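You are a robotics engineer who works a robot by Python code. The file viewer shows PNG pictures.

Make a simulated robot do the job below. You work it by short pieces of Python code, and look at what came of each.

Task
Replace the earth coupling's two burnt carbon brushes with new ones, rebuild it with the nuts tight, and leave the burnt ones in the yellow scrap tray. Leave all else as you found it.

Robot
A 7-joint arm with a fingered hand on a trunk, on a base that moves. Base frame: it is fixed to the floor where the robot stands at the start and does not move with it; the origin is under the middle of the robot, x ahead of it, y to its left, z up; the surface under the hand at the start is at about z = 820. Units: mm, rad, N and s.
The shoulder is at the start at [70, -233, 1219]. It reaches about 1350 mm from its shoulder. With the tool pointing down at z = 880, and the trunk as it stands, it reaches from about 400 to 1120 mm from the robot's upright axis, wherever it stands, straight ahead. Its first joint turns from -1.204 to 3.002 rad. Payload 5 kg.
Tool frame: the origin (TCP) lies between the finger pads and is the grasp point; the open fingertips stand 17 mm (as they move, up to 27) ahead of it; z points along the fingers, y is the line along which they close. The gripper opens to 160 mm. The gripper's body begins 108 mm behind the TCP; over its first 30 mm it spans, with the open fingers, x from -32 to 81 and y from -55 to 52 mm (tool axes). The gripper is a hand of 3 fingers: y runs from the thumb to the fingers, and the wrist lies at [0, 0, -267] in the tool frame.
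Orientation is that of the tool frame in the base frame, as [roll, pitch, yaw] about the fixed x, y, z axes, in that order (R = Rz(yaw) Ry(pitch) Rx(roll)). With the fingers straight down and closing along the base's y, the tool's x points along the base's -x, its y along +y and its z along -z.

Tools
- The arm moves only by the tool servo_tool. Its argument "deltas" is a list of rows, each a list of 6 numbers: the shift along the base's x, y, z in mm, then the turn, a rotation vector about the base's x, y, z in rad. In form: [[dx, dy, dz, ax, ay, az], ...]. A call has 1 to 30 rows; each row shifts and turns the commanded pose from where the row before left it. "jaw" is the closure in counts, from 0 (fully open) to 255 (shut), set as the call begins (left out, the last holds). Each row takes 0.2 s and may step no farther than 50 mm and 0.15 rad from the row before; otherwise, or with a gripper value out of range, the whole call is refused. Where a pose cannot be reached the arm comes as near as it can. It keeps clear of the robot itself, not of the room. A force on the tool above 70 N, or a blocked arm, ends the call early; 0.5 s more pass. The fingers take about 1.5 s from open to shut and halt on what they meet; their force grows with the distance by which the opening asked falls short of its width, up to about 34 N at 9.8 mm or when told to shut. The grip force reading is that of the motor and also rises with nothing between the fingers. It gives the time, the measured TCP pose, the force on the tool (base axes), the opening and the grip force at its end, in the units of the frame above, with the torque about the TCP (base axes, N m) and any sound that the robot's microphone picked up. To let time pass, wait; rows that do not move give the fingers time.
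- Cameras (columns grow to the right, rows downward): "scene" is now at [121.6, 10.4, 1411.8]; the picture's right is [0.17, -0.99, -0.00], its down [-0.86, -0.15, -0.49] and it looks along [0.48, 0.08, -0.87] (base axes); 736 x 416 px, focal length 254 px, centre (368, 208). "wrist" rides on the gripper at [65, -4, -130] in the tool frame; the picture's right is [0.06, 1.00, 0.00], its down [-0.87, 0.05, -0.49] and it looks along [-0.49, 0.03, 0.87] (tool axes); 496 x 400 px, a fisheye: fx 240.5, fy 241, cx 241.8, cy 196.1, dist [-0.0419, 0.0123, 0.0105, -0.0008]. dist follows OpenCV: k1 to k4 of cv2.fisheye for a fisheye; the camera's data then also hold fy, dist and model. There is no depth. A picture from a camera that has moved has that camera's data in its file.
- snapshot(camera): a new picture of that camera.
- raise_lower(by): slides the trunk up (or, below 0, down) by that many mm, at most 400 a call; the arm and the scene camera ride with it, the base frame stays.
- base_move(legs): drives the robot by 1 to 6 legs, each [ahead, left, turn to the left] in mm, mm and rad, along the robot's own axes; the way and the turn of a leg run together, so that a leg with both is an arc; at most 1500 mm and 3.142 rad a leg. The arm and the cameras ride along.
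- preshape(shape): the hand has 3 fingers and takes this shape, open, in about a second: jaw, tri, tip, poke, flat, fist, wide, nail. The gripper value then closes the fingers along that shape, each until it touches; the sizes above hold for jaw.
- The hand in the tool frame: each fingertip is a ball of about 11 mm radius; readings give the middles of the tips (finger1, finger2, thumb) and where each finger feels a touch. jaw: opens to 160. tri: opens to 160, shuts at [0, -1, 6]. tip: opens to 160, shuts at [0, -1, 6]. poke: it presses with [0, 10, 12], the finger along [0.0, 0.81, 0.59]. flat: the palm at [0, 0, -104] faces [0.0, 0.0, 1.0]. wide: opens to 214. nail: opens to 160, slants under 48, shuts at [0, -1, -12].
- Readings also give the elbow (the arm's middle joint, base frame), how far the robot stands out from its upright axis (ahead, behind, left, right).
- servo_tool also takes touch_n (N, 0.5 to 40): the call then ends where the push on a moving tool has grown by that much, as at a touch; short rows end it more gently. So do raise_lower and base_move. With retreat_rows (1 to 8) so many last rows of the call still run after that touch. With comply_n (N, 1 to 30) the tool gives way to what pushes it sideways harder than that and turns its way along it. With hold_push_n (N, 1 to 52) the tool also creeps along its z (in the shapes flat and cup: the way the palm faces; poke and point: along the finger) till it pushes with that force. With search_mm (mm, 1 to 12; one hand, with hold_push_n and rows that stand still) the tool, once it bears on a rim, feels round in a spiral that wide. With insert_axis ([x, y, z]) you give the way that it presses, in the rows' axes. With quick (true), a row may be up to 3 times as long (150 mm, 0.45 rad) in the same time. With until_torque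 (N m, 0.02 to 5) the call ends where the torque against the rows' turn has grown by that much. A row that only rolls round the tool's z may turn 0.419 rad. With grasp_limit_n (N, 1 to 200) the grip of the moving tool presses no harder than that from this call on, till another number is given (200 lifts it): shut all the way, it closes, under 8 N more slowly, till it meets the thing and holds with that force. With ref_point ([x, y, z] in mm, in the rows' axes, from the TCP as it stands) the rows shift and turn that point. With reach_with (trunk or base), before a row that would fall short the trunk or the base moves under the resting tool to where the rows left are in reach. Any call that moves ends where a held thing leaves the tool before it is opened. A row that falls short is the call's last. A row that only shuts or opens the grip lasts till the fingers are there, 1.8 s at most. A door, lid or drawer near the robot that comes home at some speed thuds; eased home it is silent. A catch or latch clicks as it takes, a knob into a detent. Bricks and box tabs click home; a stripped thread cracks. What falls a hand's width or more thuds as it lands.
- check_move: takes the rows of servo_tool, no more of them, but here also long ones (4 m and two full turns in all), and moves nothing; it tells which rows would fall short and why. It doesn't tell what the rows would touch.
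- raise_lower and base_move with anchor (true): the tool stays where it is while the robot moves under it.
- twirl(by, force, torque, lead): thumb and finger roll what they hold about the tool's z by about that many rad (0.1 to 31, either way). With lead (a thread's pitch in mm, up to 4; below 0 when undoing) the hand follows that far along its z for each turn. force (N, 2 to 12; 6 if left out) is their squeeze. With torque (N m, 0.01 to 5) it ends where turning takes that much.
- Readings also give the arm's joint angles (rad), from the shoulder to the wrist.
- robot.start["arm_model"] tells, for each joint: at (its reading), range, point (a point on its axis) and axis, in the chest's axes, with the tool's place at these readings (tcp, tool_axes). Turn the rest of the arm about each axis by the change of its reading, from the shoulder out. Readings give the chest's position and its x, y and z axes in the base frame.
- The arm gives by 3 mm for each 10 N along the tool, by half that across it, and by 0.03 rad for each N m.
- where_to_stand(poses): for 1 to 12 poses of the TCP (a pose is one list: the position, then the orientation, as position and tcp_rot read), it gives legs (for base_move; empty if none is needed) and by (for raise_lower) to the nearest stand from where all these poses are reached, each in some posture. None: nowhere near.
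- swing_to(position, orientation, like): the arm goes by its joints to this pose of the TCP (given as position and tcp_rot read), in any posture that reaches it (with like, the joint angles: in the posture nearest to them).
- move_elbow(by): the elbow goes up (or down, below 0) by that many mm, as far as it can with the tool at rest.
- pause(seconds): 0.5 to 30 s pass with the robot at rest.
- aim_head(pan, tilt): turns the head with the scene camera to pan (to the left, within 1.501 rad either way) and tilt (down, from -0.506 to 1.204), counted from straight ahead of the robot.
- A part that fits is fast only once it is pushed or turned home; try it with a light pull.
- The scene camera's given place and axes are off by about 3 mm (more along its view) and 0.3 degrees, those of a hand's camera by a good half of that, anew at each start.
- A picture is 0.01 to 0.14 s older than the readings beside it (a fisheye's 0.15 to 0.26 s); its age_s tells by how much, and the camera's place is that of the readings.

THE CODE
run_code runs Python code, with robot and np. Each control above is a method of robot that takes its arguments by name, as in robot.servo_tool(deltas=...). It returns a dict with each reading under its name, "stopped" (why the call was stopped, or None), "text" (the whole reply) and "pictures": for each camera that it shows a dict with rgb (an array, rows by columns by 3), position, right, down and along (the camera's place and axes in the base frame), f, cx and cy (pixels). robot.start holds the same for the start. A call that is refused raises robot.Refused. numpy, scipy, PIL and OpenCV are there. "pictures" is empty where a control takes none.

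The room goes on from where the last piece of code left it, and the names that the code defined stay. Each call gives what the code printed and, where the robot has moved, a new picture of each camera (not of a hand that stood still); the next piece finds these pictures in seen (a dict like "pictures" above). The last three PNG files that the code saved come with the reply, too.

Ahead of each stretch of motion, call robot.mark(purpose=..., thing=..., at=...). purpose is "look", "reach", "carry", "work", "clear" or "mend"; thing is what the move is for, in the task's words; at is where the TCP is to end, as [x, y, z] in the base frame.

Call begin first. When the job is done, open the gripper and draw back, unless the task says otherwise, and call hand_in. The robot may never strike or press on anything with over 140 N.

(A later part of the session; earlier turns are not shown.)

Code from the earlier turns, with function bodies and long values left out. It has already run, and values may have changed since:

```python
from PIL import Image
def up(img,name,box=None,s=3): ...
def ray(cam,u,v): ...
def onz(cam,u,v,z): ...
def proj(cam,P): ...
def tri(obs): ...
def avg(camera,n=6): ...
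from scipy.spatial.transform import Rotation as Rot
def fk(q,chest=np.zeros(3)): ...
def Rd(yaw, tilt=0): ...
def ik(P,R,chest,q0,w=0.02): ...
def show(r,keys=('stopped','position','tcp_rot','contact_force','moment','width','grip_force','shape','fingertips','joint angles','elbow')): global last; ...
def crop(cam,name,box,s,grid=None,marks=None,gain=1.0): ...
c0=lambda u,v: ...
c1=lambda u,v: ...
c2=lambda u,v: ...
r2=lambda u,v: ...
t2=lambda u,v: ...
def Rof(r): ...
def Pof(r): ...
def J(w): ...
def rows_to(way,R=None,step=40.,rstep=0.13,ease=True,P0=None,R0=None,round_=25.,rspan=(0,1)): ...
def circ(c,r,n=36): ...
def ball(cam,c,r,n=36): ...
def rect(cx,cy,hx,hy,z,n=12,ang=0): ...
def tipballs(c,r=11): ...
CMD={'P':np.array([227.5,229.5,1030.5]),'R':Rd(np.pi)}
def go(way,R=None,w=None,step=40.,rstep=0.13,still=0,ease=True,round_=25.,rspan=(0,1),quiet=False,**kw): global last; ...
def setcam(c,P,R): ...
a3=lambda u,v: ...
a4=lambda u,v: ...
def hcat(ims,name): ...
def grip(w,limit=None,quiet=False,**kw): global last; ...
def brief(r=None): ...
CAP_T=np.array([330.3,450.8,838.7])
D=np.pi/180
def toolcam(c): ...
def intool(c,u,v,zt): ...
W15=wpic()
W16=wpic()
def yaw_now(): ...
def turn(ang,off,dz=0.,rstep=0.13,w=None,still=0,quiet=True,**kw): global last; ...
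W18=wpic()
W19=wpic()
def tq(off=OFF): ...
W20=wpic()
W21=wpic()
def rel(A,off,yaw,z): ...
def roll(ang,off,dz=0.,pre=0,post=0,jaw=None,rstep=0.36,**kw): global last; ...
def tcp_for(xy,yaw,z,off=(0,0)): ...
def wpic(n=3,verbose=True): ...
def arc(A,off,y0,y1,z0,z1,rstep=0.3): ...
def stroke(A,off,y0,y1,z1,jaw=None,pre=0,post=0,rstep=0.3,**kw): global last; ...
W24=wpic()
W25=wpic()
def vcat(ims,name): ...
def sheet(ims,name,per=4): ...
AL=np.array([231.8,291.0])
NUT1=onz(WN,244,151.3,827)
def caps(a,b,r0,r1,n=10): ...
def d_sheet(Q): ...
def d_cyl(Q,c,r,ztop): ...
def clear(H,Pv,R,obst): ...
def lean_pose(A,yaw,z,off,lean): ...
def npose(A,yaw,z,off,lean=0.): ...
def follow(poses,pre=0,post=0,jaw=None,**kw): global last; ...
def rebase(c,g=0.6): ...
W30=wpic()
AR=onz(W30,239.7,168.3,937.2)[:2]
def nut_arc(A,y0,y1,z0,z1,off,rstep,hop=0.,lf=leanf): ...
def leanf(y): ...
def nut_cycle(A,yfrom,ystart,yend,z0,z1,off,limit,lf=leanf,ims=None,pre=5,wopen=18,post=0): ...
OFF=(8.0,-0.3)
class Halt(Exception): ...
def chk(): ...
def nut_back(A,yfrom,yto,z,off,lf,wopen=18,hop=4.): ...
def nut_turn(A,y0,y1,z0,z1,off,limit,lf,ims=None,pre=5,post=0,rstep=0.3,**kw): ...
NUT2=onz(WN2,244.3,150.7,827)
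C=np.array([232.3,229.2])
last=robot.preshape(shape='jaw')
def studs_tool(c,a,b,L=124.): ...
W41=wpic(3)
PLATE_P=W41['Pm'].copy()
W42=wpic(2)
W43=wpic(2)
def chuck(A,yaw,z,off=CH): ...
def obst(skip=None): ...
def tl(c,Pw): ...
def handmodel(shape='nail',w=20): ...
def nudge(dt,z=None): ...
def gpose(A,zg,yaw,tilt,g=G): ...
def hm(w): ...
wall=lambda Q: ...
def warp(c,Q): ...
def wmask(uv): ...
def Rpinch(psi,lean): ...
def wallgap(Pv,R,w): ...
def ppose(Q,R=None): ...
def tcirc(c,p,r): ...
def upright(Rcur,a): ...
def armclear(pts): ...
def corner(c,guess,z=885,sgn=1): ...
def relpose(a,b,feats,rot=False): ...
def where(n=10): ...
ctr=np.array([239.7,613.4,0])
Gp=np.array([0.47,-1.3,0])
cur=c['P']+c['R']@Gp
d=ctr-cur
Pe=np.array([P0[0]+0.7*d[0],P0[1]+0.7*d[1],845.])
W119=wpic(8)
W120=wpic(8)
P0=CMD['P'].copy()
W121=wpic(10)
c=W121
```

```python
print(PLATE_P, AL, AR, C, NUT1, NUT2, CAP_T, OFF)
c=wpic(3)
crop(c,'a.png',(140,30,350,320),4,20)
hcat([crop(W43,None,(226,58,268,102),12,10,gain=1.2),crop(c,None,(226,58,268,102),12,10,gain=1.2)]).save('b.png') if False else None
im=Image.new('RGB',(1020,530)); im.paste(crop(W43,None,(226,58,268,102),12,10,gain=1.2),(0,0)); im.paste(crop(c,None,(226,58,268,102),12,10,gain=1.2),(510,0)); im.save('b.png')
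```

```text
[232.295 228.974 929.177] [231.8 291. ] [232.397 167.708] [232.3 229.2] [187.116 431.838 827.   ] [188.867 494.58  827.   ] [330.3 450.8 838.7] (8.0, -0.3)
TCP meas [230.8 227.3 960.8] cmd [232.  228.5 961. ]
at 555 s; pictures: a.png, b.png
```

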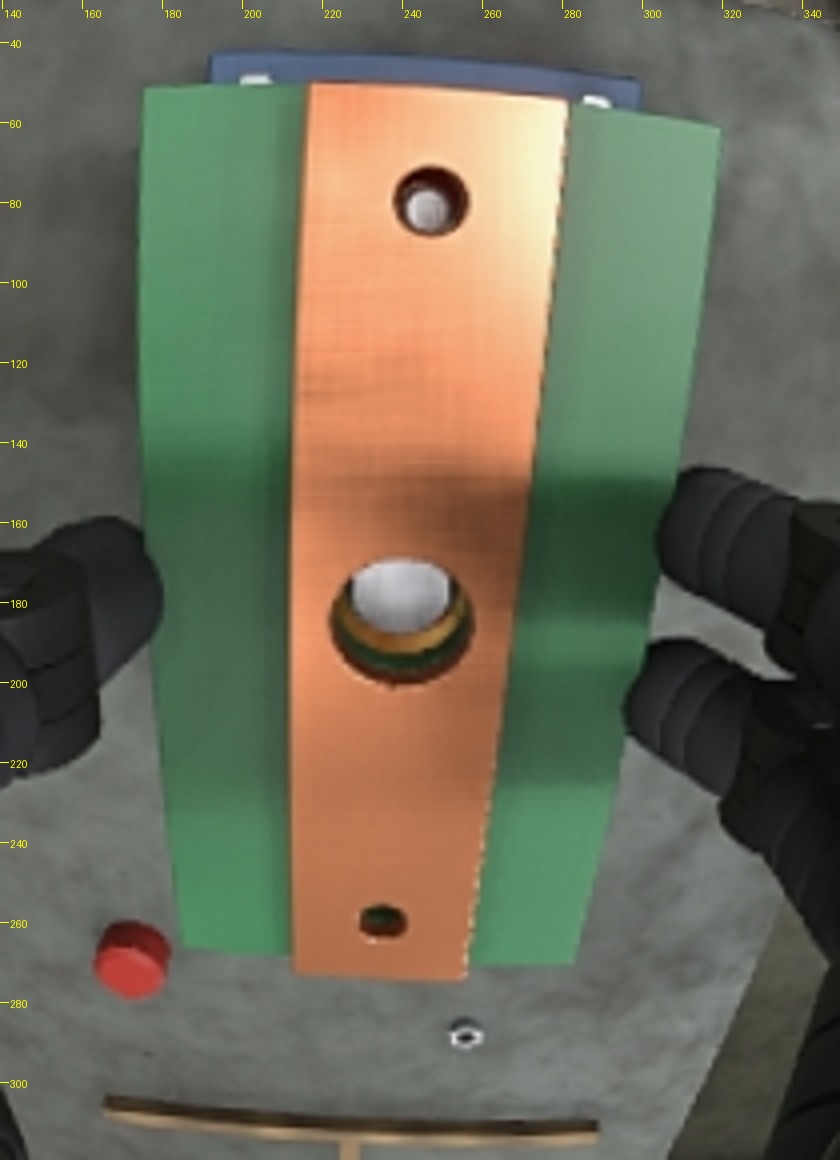

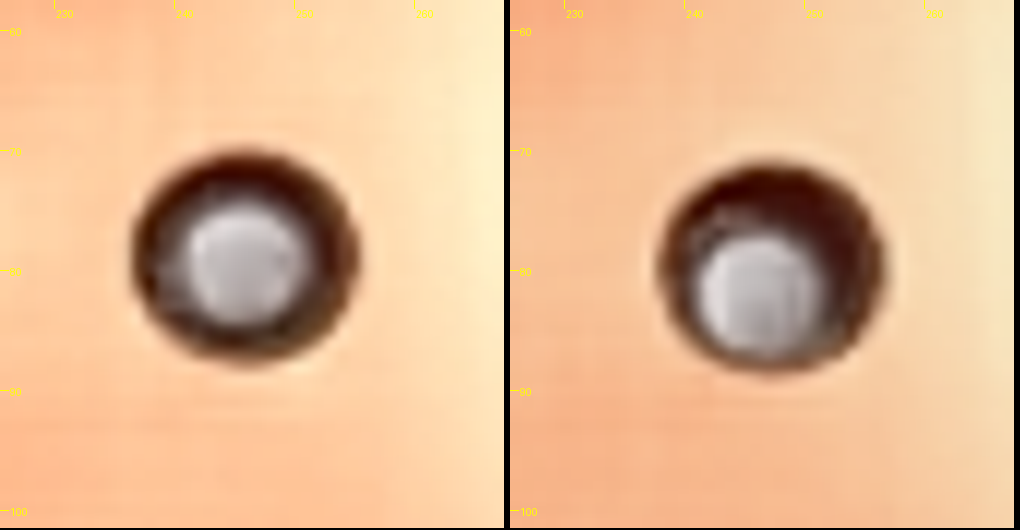

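```python
robot.mark(purpose='carry',thing='green plate with the copper bar',at=[232.3,229.3,929.2])
go([[232.6,230.0,958.5],[232.6,230.0,955.5]],step=3,ease=False,touch_n=3,quiet=True); brief()
c=wpic(3); W122=c
im=Image.new('RGB',(1020,1060)); im.paste(crop(W42,None,(226,58,268,102),12,10,gain=1.2),(0,0)); im.paste(crop(c,None,(226,58,268,102),12,10,gain=1.2),(510,0))
im.paste(crop(W43,None,(219,162,261,206),12,10,gain=1.2),(0,530)); im.paste(crop(c,None,(219,162,261,206),12,10,gain=1.2),(510,530)); im.save('b.png')
```

```text
t 556.6 P [232.6, 229.7, 955.8] rot [-3.141, 0.0, -1.569] F [-0.8, 0.0, -2.6] M [0.03, 0.0, -0.03] w 73.7 g 22.7 ['touch: [[15.5, 40.0, 5.8], [-15.0, 40.0, 6.0], [0.4, -41.3, 5.4]]']
TCP meas [232.4 229.3 955.8] cmd [232.6 230.  955.5]
at 557 s; pictures: scene, wrist, b.png
```

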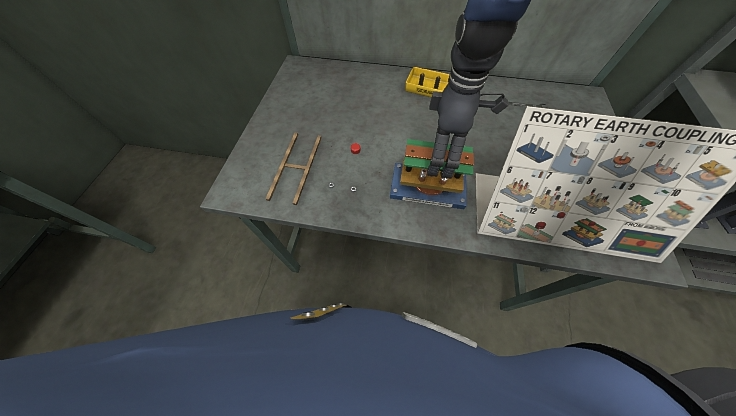

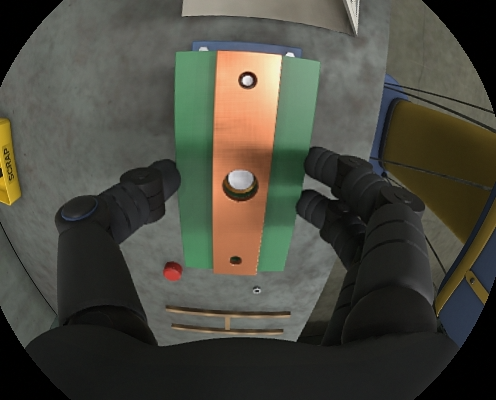

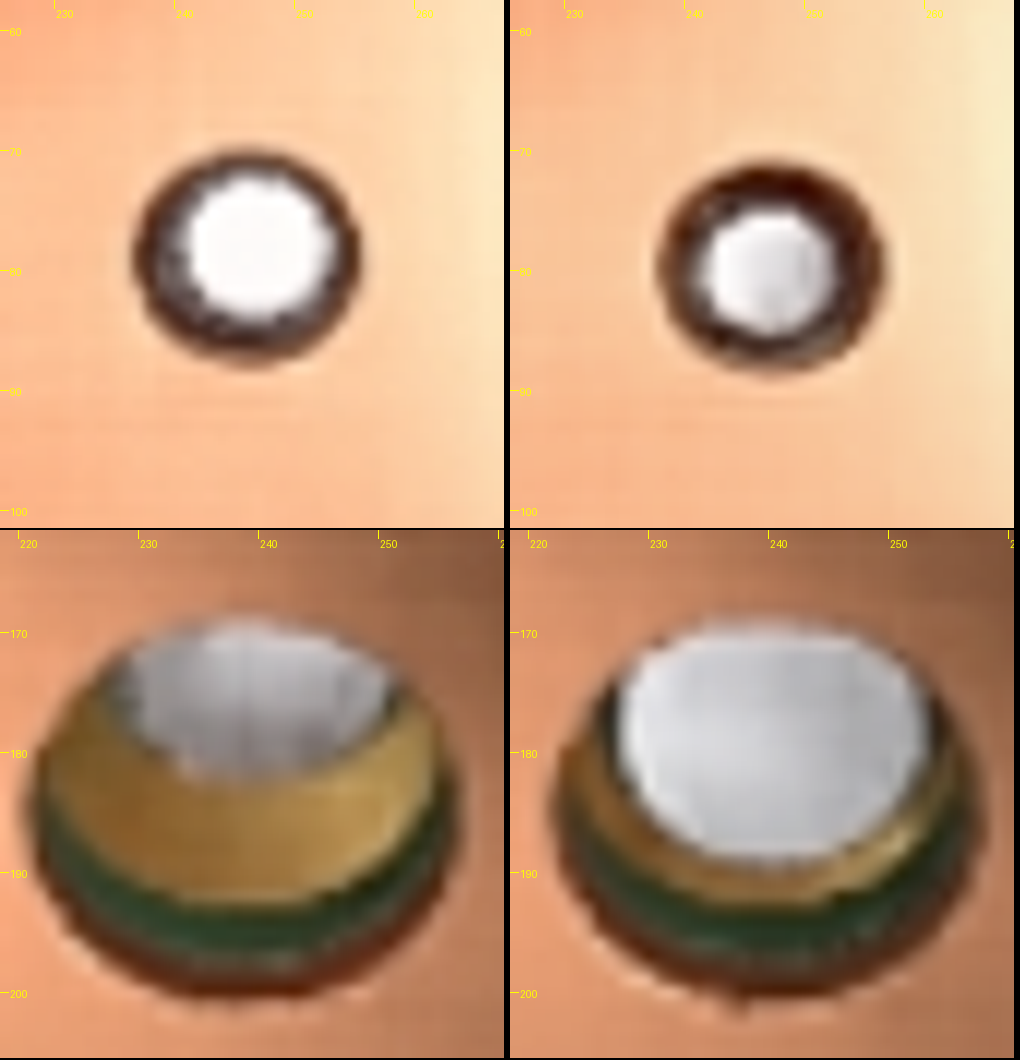

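```python
go([[232.6,229.8,927.0]],step=3,ease=False,touch_n=4,quiet=True); brief()
c=wpic(3); W123=c
crop(c,'a.png',(140,30,350,320),4,20)
```

```text
t 557.8 P [232.7, 229.3, 953.1] rot [-3.141, 0.0, -1.569] F [-0.5, 0.5, -2.4] M [0.03, 0.0, -0.01] w 73.7 g 22.0 ['touch: [[15.9, 40.9, 5.9], [-14.8, 40.1, 6.2], [0.6, -39.8, 5.0]]', "stopped in row 3: the force on the tool changed by as much as was asked; the commanded pose now lies on the row's line, as far along as the tool got"]
TCP meas [232.5 229.  952.7] cmd [232.7 229.3 953.1]
at 558 s; pictures: scene, wrist, a.png
```

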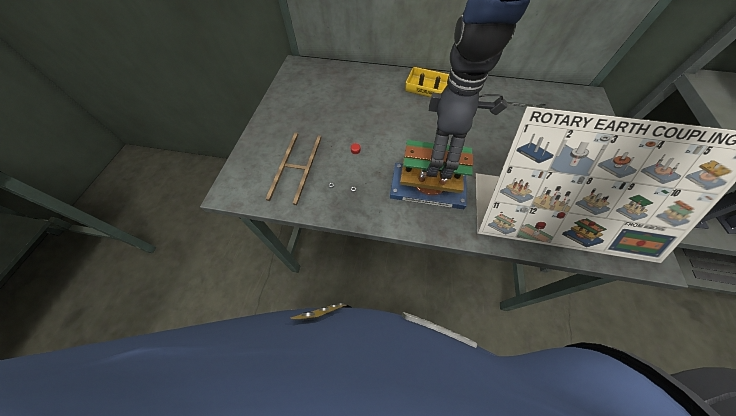

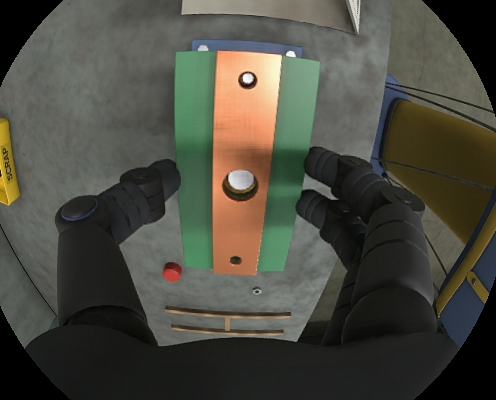

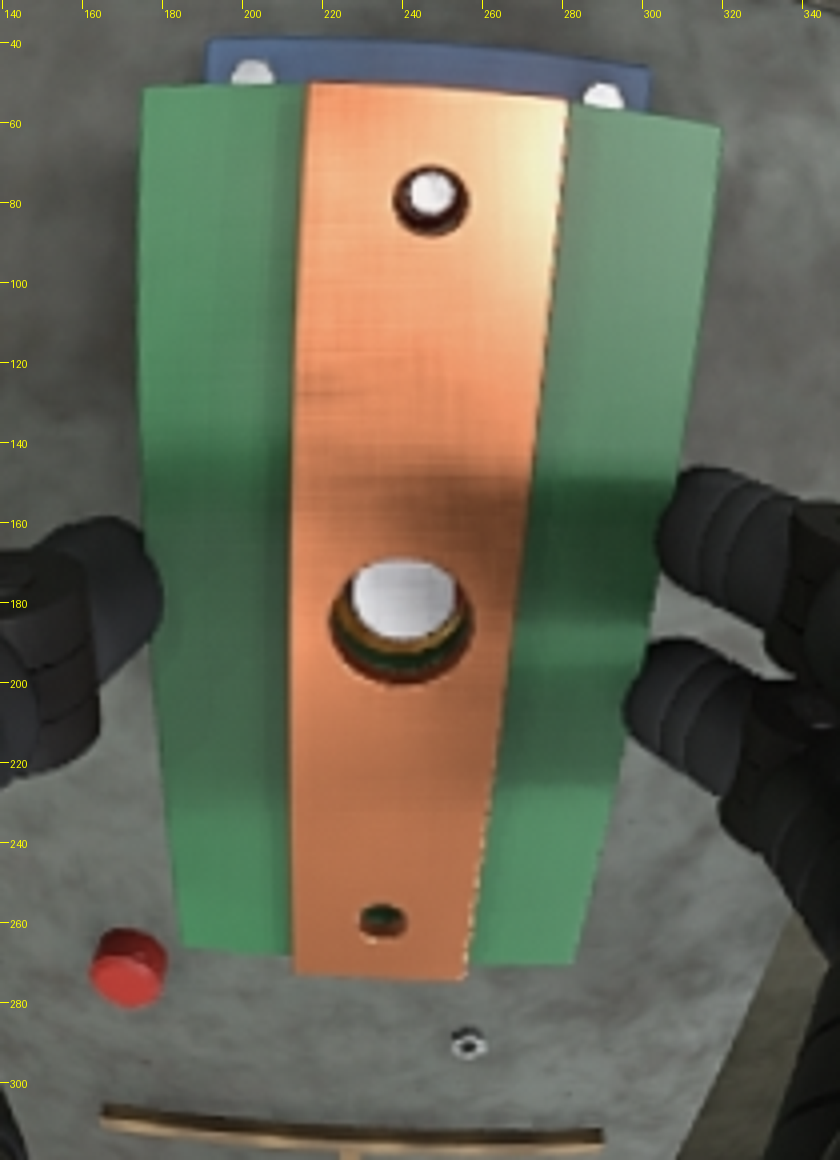

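```python
c=wpic(6); W123=c
ims=[]
im=Image.new('RGB',(4*430,3*450))
for k,w in enumerate([W42,W43,W122,W123]):
    im.paste(crop(w,None,(226,58,268,102),10,10,gain=1.2),(430*k,0))
    im.paste(crop(w,None,(219,162,261,206),10,10,gain=1.2),(430*k,450))
    im.paste(crop(w,None,(214,238,256,282),10,10,gain=1.2),(430*k,900))
im.save('b.png')
hcat([crop(W42,None,(140,20,350,340),3,20),crop(W43,None,(140,20,350,340),3,20),crop(W123,None,(140,20,350,340),3,20)],'a.png')
for w in (W41,W42,W43,W121,W122,W123): print(w['Pm'].round(1), Rot.from_matrix(w['R']).as_euler('xyz').round(4))
```

```text
TCP meas [232.5 229.  952.7] cmd [232.7 229.3 953.1]
[232.3 229.  929.2] [-3.137  0.001 -1.571]
[232.  228.7 942.3] [-3.138  0.001 -1.571]
[232.5 228.2 964.9] [-3.137  0.001 -1.571]
[230.8 227.3 960.8] [ 3.14   0.001 -1.569]
[232.4 229.3 955.8] [-3.141  0.002 -1.569]
[232.5 229.  952.7] [-3.14 -0.   -1.57]
at 558 s; pictures: b.png, a.png
```

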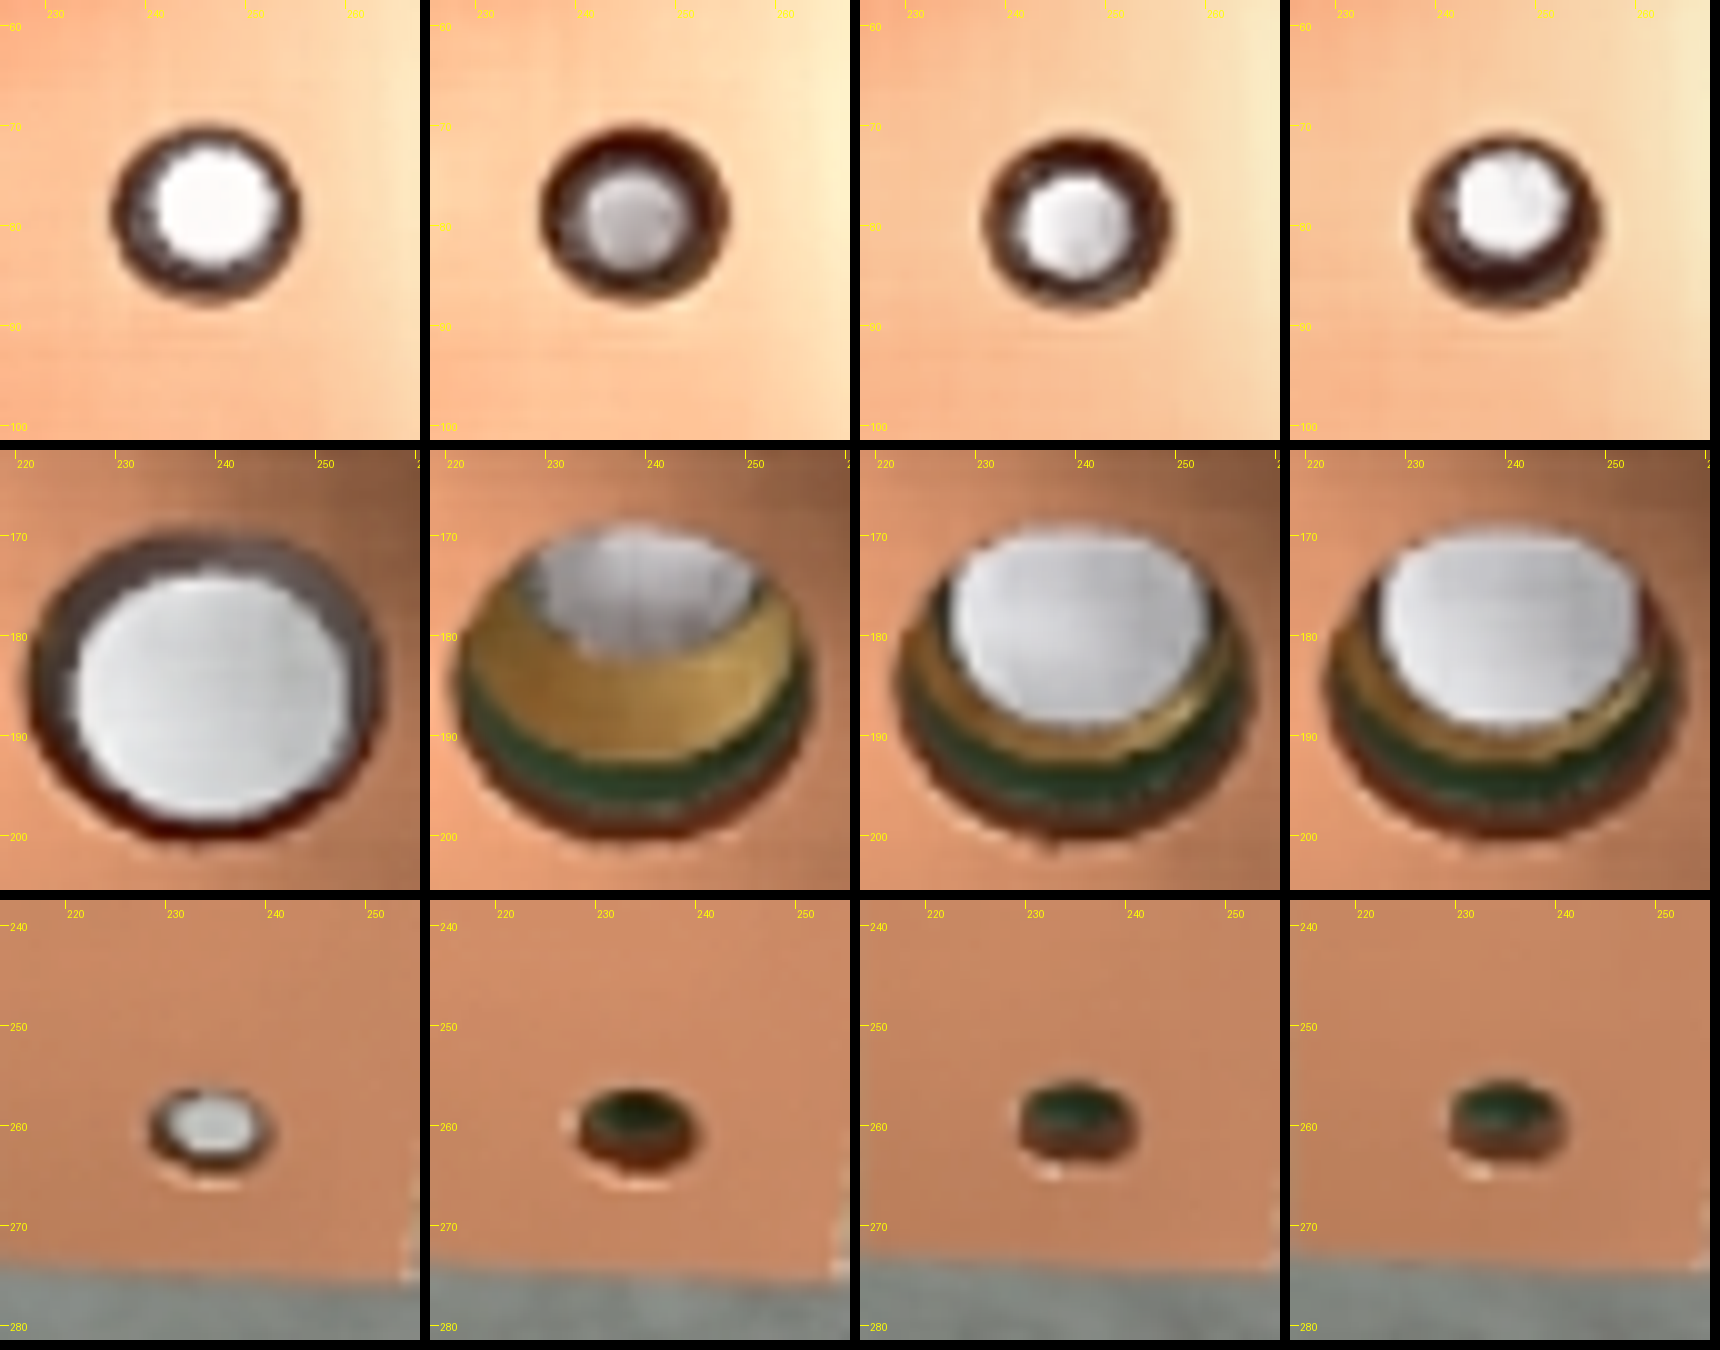

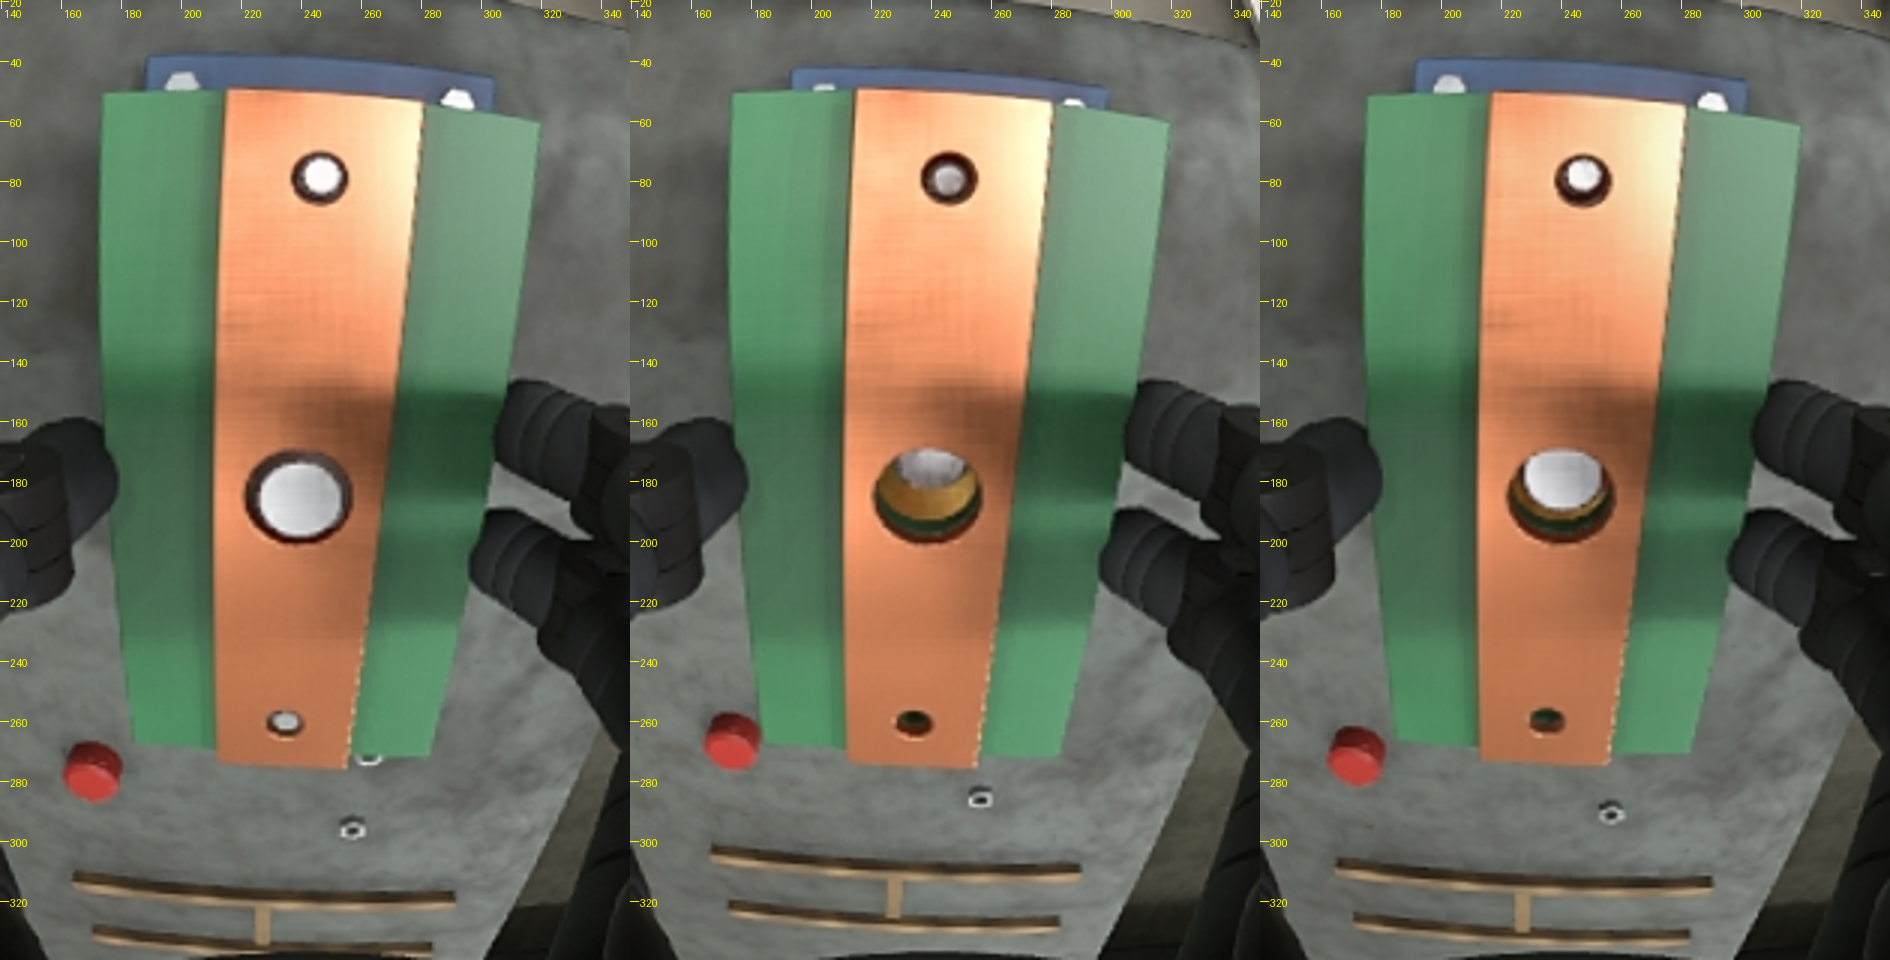

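```python
CMD['P']=np.array([232.6,229.9,953.1])
go([[232.6,228.8,953.1],[232.6,228.8,948.0]],step=1.5,ease=False,round_=0.5,touch_n=4,quiet=True); brief()
c=wpic(3); W124=c
im=Image.new('RGB',(3*430,450))
for k,b in enumerate([(226,58,268,102),(219,162,261,206),(214,238,256,282)]): im.paste(crop(c,None,b,10,10,gain=1.2),(430*k,0))
im.save('b.png')
```

```text
t 559.1 P [231.7, 230.3, 947.7] rot [3.14, 0.0, -1.569] F [-0.1, -1.1, -3.1] M [0.03, -0.03, 0.03] w 73.7 g 22.7 ['touch: [[14.8, 39.4, 6.7], [-14.8, 40.7, 6.5], [-0.5, -40.7, 5.1]]']
TCP meas [231.7 228.7 947. ] cmd [232.6 228.8 948. ]
at 559 s; pictures: scene, wrist, b.png
```

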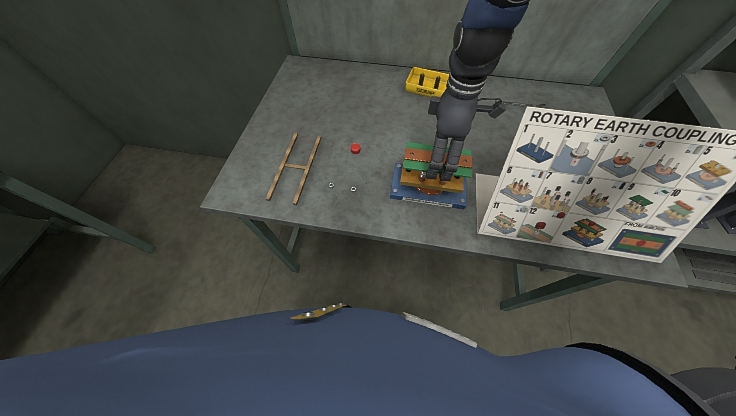

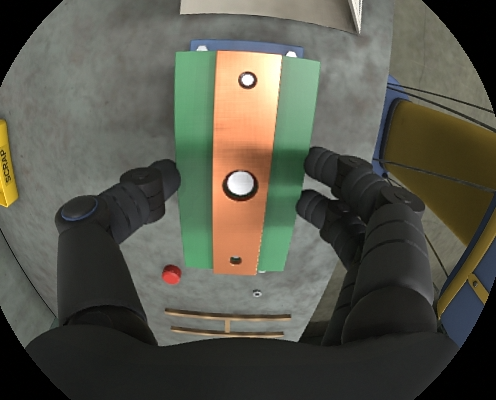

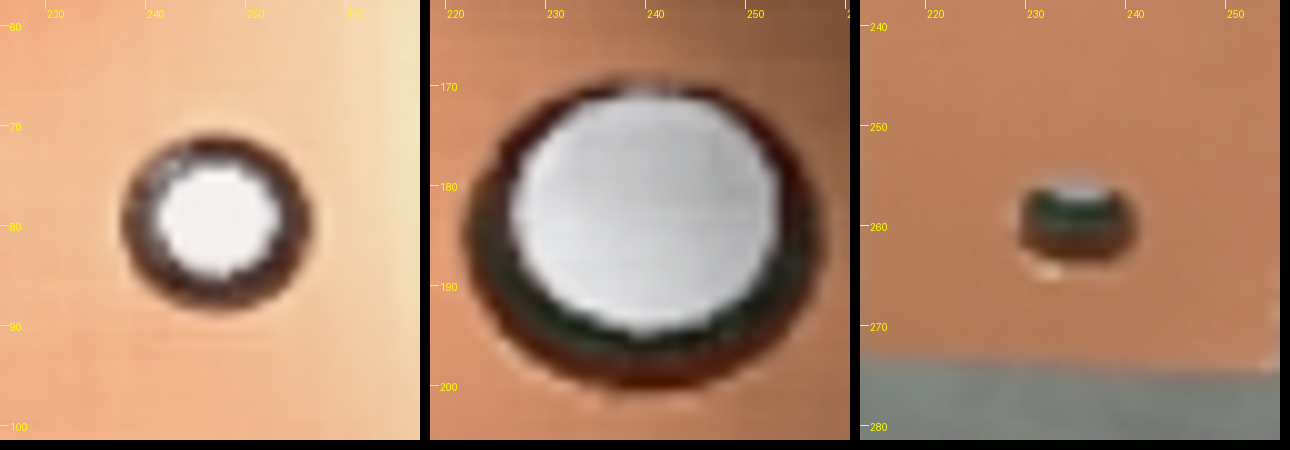

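```python
go([[232.6,228.7,927.0]],step=3,ease=False,touch_n=5,quiet=True); brief()
c=wpic(3); W125=c
hcat([crop(W41,None,(140,20,350,340),3,20),crop(c,None,(140,20,350,340),3,20)],'a.png')
```

```text
t 561.4 P [231.7, 229.5, 931.5] rot [3.14, 0.0, -1.569] F [1.6, -0.1, -1.3] M [0.01, 0.01, -0.02] w 73.7 g 22.0 ['touch: [[14.9, 40.6, 5.8], [-15.6, 39.6, 6.6], [0.2, -39.5, 5.6]]', "stopped in row 8: the force on the tool changed by as much as was asked; the commanded pose now lies on the row's line, as far along as the tool got"]
TCP meas [231.8 229.1 930.5] cmd [231.7 229.5 931.5]
at 561 s; pictures: scene, wrist, a.png
```

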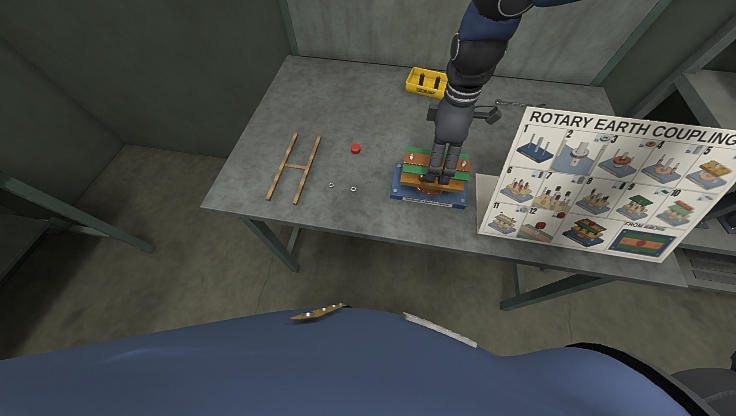

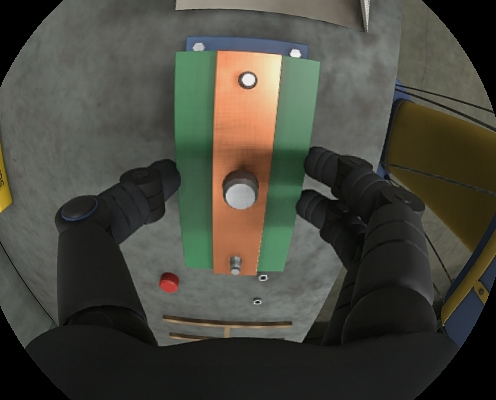

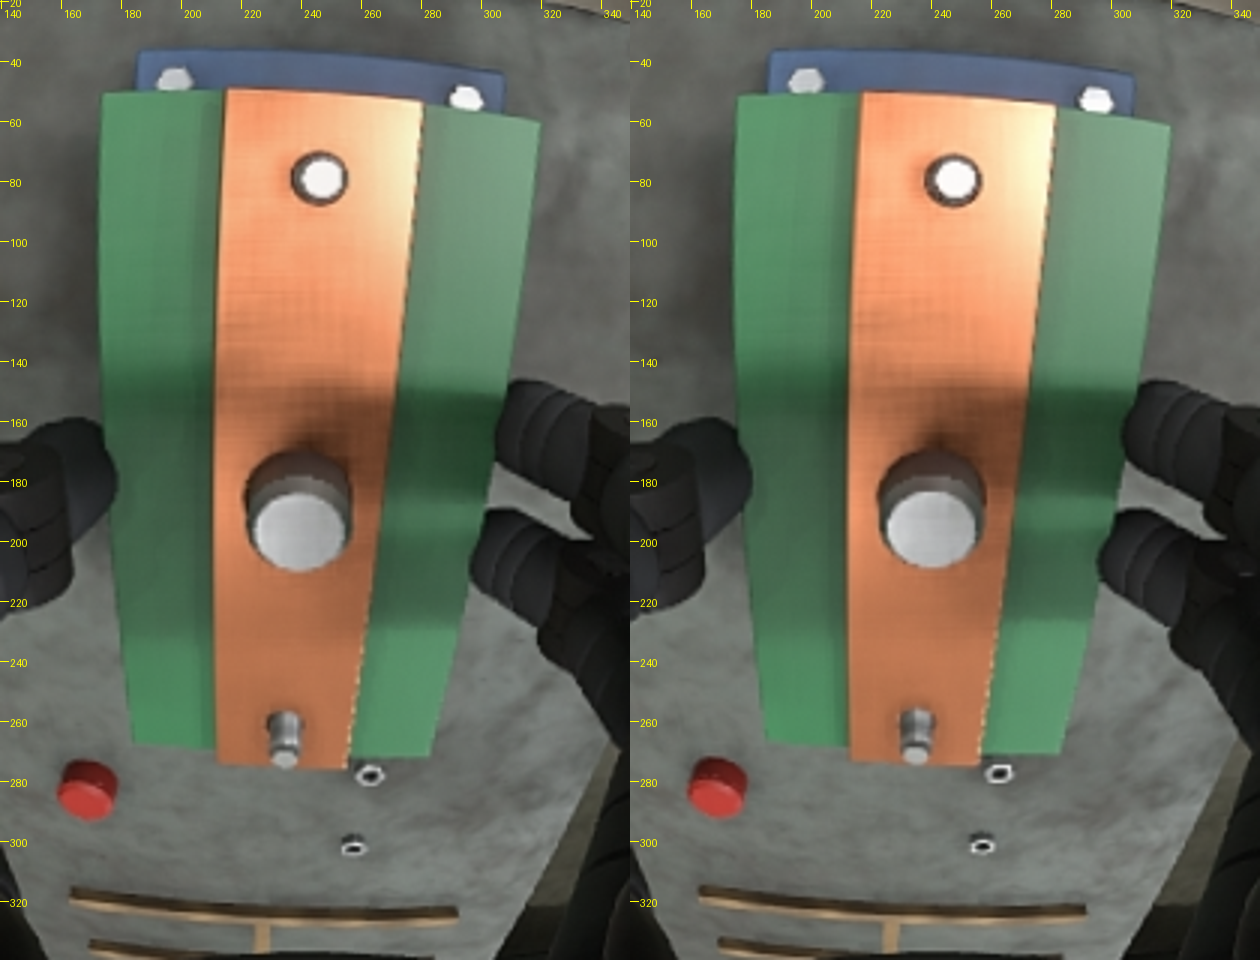

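```python
CMD['P']=np.array([232.6,228.7,931.0])
robot.mark(purpose='clear',thing='green plate with the copper bar',at=[225,262,975])
grip(104,quiet=True); brief(); chk()
c=wpic(3); W126=c
crop(c,'a.png',(120,20,370,340),3,20)
names=sorted([k for k in globals() if k[0]=='W' and k[1:].isdigit()],key=lambda k:int(k[1:]))
for k in names[:48]:
    w=globals()[k]
    try:
        print(k,w.get('Pm',w.get('P')).round(1),(Rot.from_matrix(w['R']).as_euler('xyz')/D).round(1),w.get('tips'))
    except Exception as e: print(k,'-',list(w.keys()) if isinstance(w,dict) else type(w))
```

```text
t 562.7 P [231.3, 230.4, 930.0] rot [-3.141, 0.0, -1.569] F [0.0, -0.9, -1.2] M [-0.04, 0.02, -0.02] w 101.0 g 0.0 ['mean force: [0.06, -0.57, 0.0]']
TCP meas [231.1 229.8 930.1] cmd [232.6 228.7 931. ]
W0 - ['position', 'right', 'down', 'along', 'f', 'cx', 'cy', 'fy', 'dist', 'model', 'age_s', 'rgb']
W1 - ['position', 'right', 'down', 'along', 'f', 'cx', 'cy', 'fy', 'dist', 'model', 'age_s', 'rgb']
W2 - ['position', 'right', 'down', 'along', 'f', 'cx', 'cy', 'fy', 'dist', 'model', 'age_s', 'rgb']
W3 [ 227.5  229.8 1031.3] [180.   0. 180.] [[14.3, 39.8, 6.5], [-14.0, 39.9, 6.3], [0.3, -42.4, 5.6]]
W4 [229.4 229.5 984.4] [ 180.    -0.1 -180. ] [[15.2, 33.5, 5.6], [-14.5, 33.4, 6.7], [0.3, -32.8, 4.1]]
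W5 [230.9 229.4 950.9] [-180.    -0.1 -180. ] [[15.2, 34.0, 5.4], [-15.2, 34.2, 6.6], [-0.5, -35.8, 4.8]]
W6 [232.3 228.5 951.2] [-180.   -0.  180.] [[15.3, 15.7, 6.1], [-15.0, 16.9, 5.9], [0.2, -20.6, 5.3]]
W7 [231.2 228.9 980.2] [179.9  -0.1 180. ] [[14.9, 14.5, 6.0], [-15.0, 16.9, 5.9], [-0.7, -17.2, 5.0]]
W8 [330.3 450.8 838.8] [ 180.    -0.1 -180. ] [[14.9, 14.5, 6.0], [-15.2, 16.6, 6.4], [0.3, -16.4, 4.0]]
W9 [317.8 434.3 929.8] [180.  -0. 180.] [[14.3, 31.6, 6.1], [-14.4, 33.1, 6.6], [0.2, -34.3, 5.4]]
W10 [231.4 289.9 974.9] [179.9  -0.1 179.9] [[15.2, 21.9, -12.4], [-15.1, 22.6, -11.7], [-0.1, -25.2, -13.5]]
W11 [231.5 289.9 974.9] [179.9  -0.1 179.9] [[14.8, 3.1, -13.1], [-15.1, 4.0, -14.1], [0.0, -7.3, -15.9]]
W12 [234.9 287.9 958.9] [ 179.6   -0.1 -120. ] [[15.1, 20.8, 7.4], [-14.1, 20.3, 6.8], [0.1, -23.3, 4.6]]
W13 [237.  288.5 949.5] [ 179.5    0.3 -120.2] [[15.1, 22.0, 7.3], [-16.0, 23.0, 7.1], [0.1, -23.3, 4.6]]
W14 [237.1 285.5 940.9] [-179.9    0.2 -120.2] [[14.9, 19.0, -11.9], [-14.4, 19.0, -11.8], [-0.3, -21.4, -12.8]]
W15 [235.9 287.5 929.6] [-179.9    0.1 -120.1] [[14.9, 19.0, -11.9], [-14.4, 19.0, -11.8], [-0.3, -21.4, -12.8]]
W16 [237.1 287.7 929.6] [-179.9    0.2 -120.1] [[14.5, 4.4, -14.6], [-15.2, 2.3, -13.6], [-0.1, -9.1, -14.0]]
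W17 [238.7 289.4 930.7] [180.    0.2 -90. ] [[14.8, 3.0, -13.1], [-15.1, 0.0, -14.7], [0.2, -9.3, -12.8]]
W18 [235.4 296.6 931.3] [ 179.9    0.1 -119.9] [[15.3, 20.4, -12.9], [-15.3, 19.9, -12.1], [-0.1, -22.2, -13.6]]
W19 [237.5 295.6 931.2] [ 180.     0.1 -119.9] [[15.1, 12.5, -11.8], [-15.6, -0.2, -15.9], [-0.1, -11.6, -13.6]]
W20 [234.1 295.7 931.8] [-179.8    0.1  -90.1] [[14.7, 9.4, -12.1], [-15.6, -0.2, -15.9], [-0.2, -11.7, -12.6]]
W21 [231.4 295.7 931.3] [-179.7    0.2  -45.1] [[14.7, 9.4, -12.1], [-15.7, -1.2, -16.3], [-0.2, -11.7, -12.6]]
W22 [207.9 308.8 929.1] [-179.9    0.1  -90.1] [[14.7, 22.1, -11.2], [-14.7, 21.9, -12.1], [-0.3, -24.0, -13.7]]
W23 [230.2 297.8 931.3] [179.9   0.2 -89.9] [[14.7, 22.1, -11.2], [-14.7, 21.9, -12.1], [-0.8, -22.5, -13.6]]
W24 [237.7 292.2 930.4] [ 179.8   -0.1 -157.8] [[14.7, 19.9, -12.0], [-14.3, 18.8, -12.2], [-0.3, -20.6, -13.3]]
W25 [231.1 295.2 932.2] [-179.7    0.2  -37.9] [[14.8, 13.4, -11.6], [-14.9, 0.6, -15.6], [0.8, -12.1, -12.8]]
W30 [234.9 172.8 945.7] [ 179.6   -0.1 -119.9] [[15.3, 19.4, -12.1], [-14.8, 18.9, -13.0], [0.3, -21.3, -12.4]]
W40 [232.7 225.9 967. ] [-179.7    0.   -90. ] [[15.5, 61.8, 5.8], [-15.1, 61.4, 6.4], [0.4, -63.6, 5.3]]
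W41 [232.3 229.  929.2] [-179.8    0.1  -90. ] [[14.4, 46.5, 6.1], [-15.2, 47.4, 5.8], [-0.4, -49.8, 5.0]]
W42 [232.  228.7 942.3] [-179.8    0.   -90. ] [[14.4, 46.5, 6.1], [-15.2, 47.4, 5.8], [-0.4, -49.8, 5.0]]
W43 [232.5 228.2 964.9] [-179.7    0.1  -90. ] [[14.4, 46.5, 6.1], [-15.2, 47.4, 5.8], [-0.4, -49.8, 5.0]]
W50 [204.8 235.7 988.1] [-179.8    0.1  -90. ] [[14.9, 30.3, 6.6], [-15.0, 29.8, 6.3], [0.4, -32.0, 5.2]]
W51 [212.7 204.2 948.8] [ 180.    -0.2 -117. ] [[15.1, 19.7, 6.0], [-15.4, 19.9, 6.1], [0.1, -23.0, 4.8]]
W52 [211.3 199.6 921.6] [ 179.9   -0.2 -117. ] [[15.1, 19.7, 6.0], [-15.4, 19.9, 6.1], [0.1, -23.0, 4.8]]
W53 [211.4 199.6 922. ] [ 180.    -0.1 -117. ] [[15.0, 9.0, 5.9], [-15.2, 14.8, 7.2], [-0.4, -11.6, 4.2]]
W54 [211.6 201.1 939.5] [ 180.    -0.2 -117. ] [[15.0, 9.0, 5.9], [-15.2, 14.8, 7.2], [-0.4, -11.6, 4.2]]
W55 [261.  383.8 841.7] [ 180.    -0.1 -117. ] [[15.0, 9.0, 5.9], [-14.9, 12.9, 7.9], [-0.4, -11.6, 4.2]]
W56 [260.6 383.3 840.5] [ 179.9   -0.1 -117. ] [[15.0, 9.0, 5.9], [-14.9, 12.9, 7.9], [-0.4, -11.6, 4.2]]
W57 [260.6 383.4 840.4] [ 180.    -0.1 -117. ] [[14.6, 21.6, 5.9], [-14.6, 21.2, 7.0], [-0.5, -22.3, 4.6]]
W58 [211.6 200.4 934.5] [ 179.9   -0.1 -117. ] [[14.6, 21.6, 5.9], [-14.4, 20.0, 6.4], [-0.5, -22.3, 4.6]]
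W59 [212.3 201.8 904.9] [ 180.    -0.1 -117. ] [[14.6, 21.6, 5.9], [-14.4, 20.0, 6.4], [0.6, -22.2, 3.7]]
W60 [212.8 201.3 905.5] [ 179.9   -0.1 -117. ] [[14.9, 10.6, 7.0], [-14.6, 10.4, 7.1], [-0.7, -13.5, 5.2]]
W61 [214.  201.8 921.8] [ 179.9   -0.1 -117. ] [[14.9, 10.6, 7.0], [-14.9, 11.3, 6.8], [0.0, -12.9, 6.0]]
W62 [669.3 288.2 940.8] [-179.9   -0.3 -179.9] [[14.9, 10.6, 7.0], [-15.0, 10.8, 7.6], [0.4, -12.0, 5.3]]
W63 [671.4 279.4 871.2] [-180.    -0.3 -179.9] [[15.5, 10.8, 6.6], [-15.0, 10.8, 7.6], [0.4, -12.0, 5.3]]
W64 [671.4 279.4 871.5] [-180.    -0.3 -179.9] [[14.9, 22.8, 5.4], [-14.4, 23.6, 7.6], [0.0, -24.0, 3.9]]
W65 [732.3 -47.7 899.3] [-179.9   11.   179.8] [[15.5, 25.4, 5.8], [-14.3, 25.1, 6.5], [0.2, -26.2, 3.6]]
W66 [748.5  17.9 893.4] [-175.8   15.8 -162.2] [[15.6, 21.4, 6.2], [-15.0, 19.3, 6.7], [-0.4, -21.9, 4.7]]
at 563 s; pictures: scene, wrist, a.png
```

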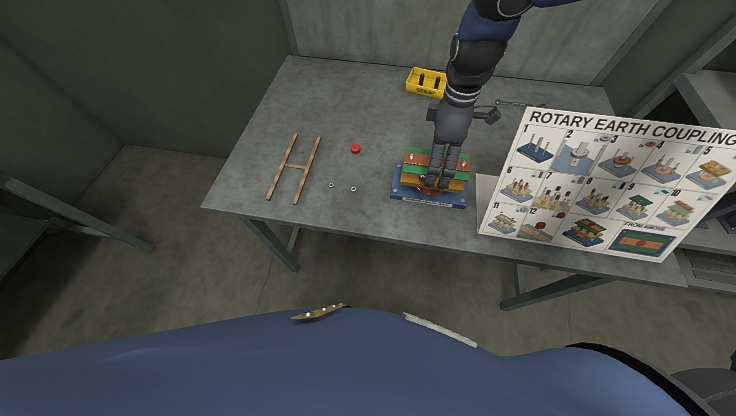

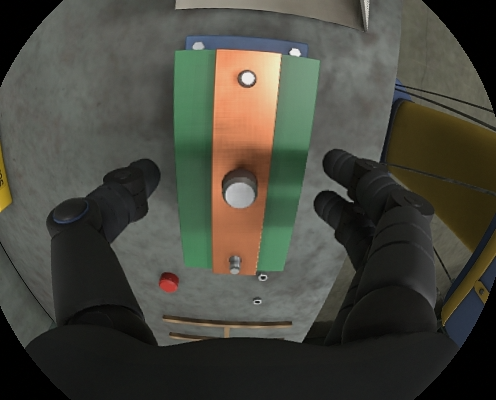

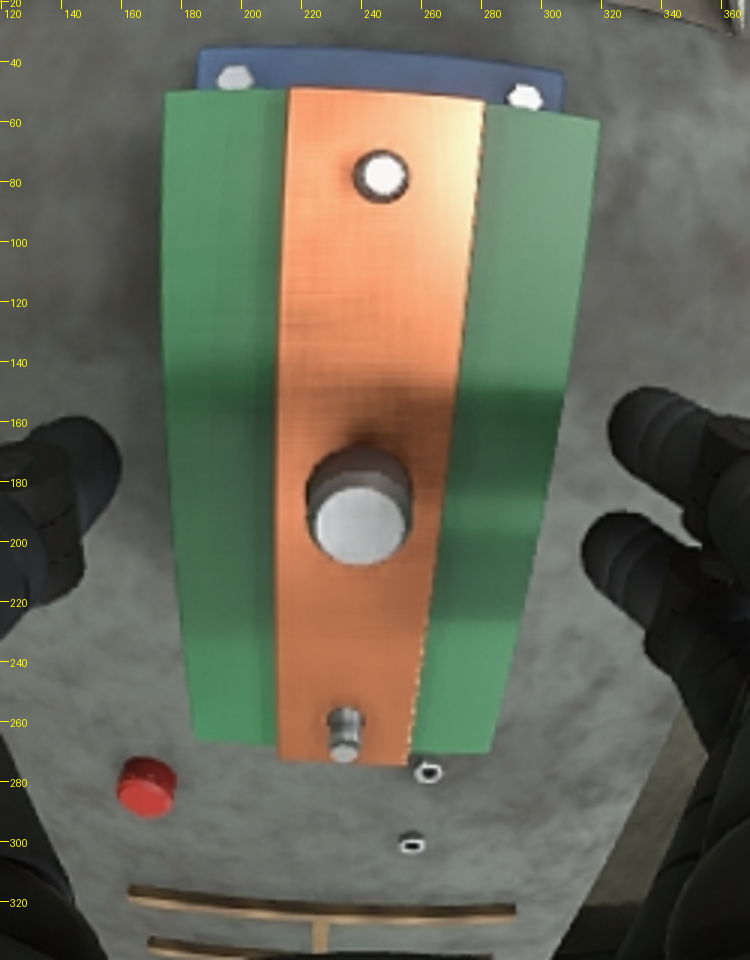

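```python
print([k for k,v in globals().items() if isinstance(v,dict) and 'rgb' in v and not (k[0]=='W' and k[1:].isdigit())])
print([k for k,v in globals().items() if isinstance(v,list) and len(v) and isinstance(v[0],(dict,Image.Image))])
im=Image.new('RGB',(3*640,3*480))
for k,w in enumerate([W15,W16,W18,W19,W20,W21,W24,W25,W30]):
    im.paste(crop(w,None,(200,145,280,205),8,10,gain=1.4),(640*(k%3),480*(k//3)))
im.save('b.png')
```

```text
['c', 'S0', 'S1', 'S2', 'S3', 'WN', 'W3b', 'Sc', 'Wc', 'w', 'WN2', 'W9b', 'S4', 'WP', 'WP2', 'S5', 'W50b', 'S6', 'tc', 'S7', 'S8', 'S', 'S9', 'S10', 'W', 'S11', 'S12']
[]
at 563 s; pictures: b.png
```

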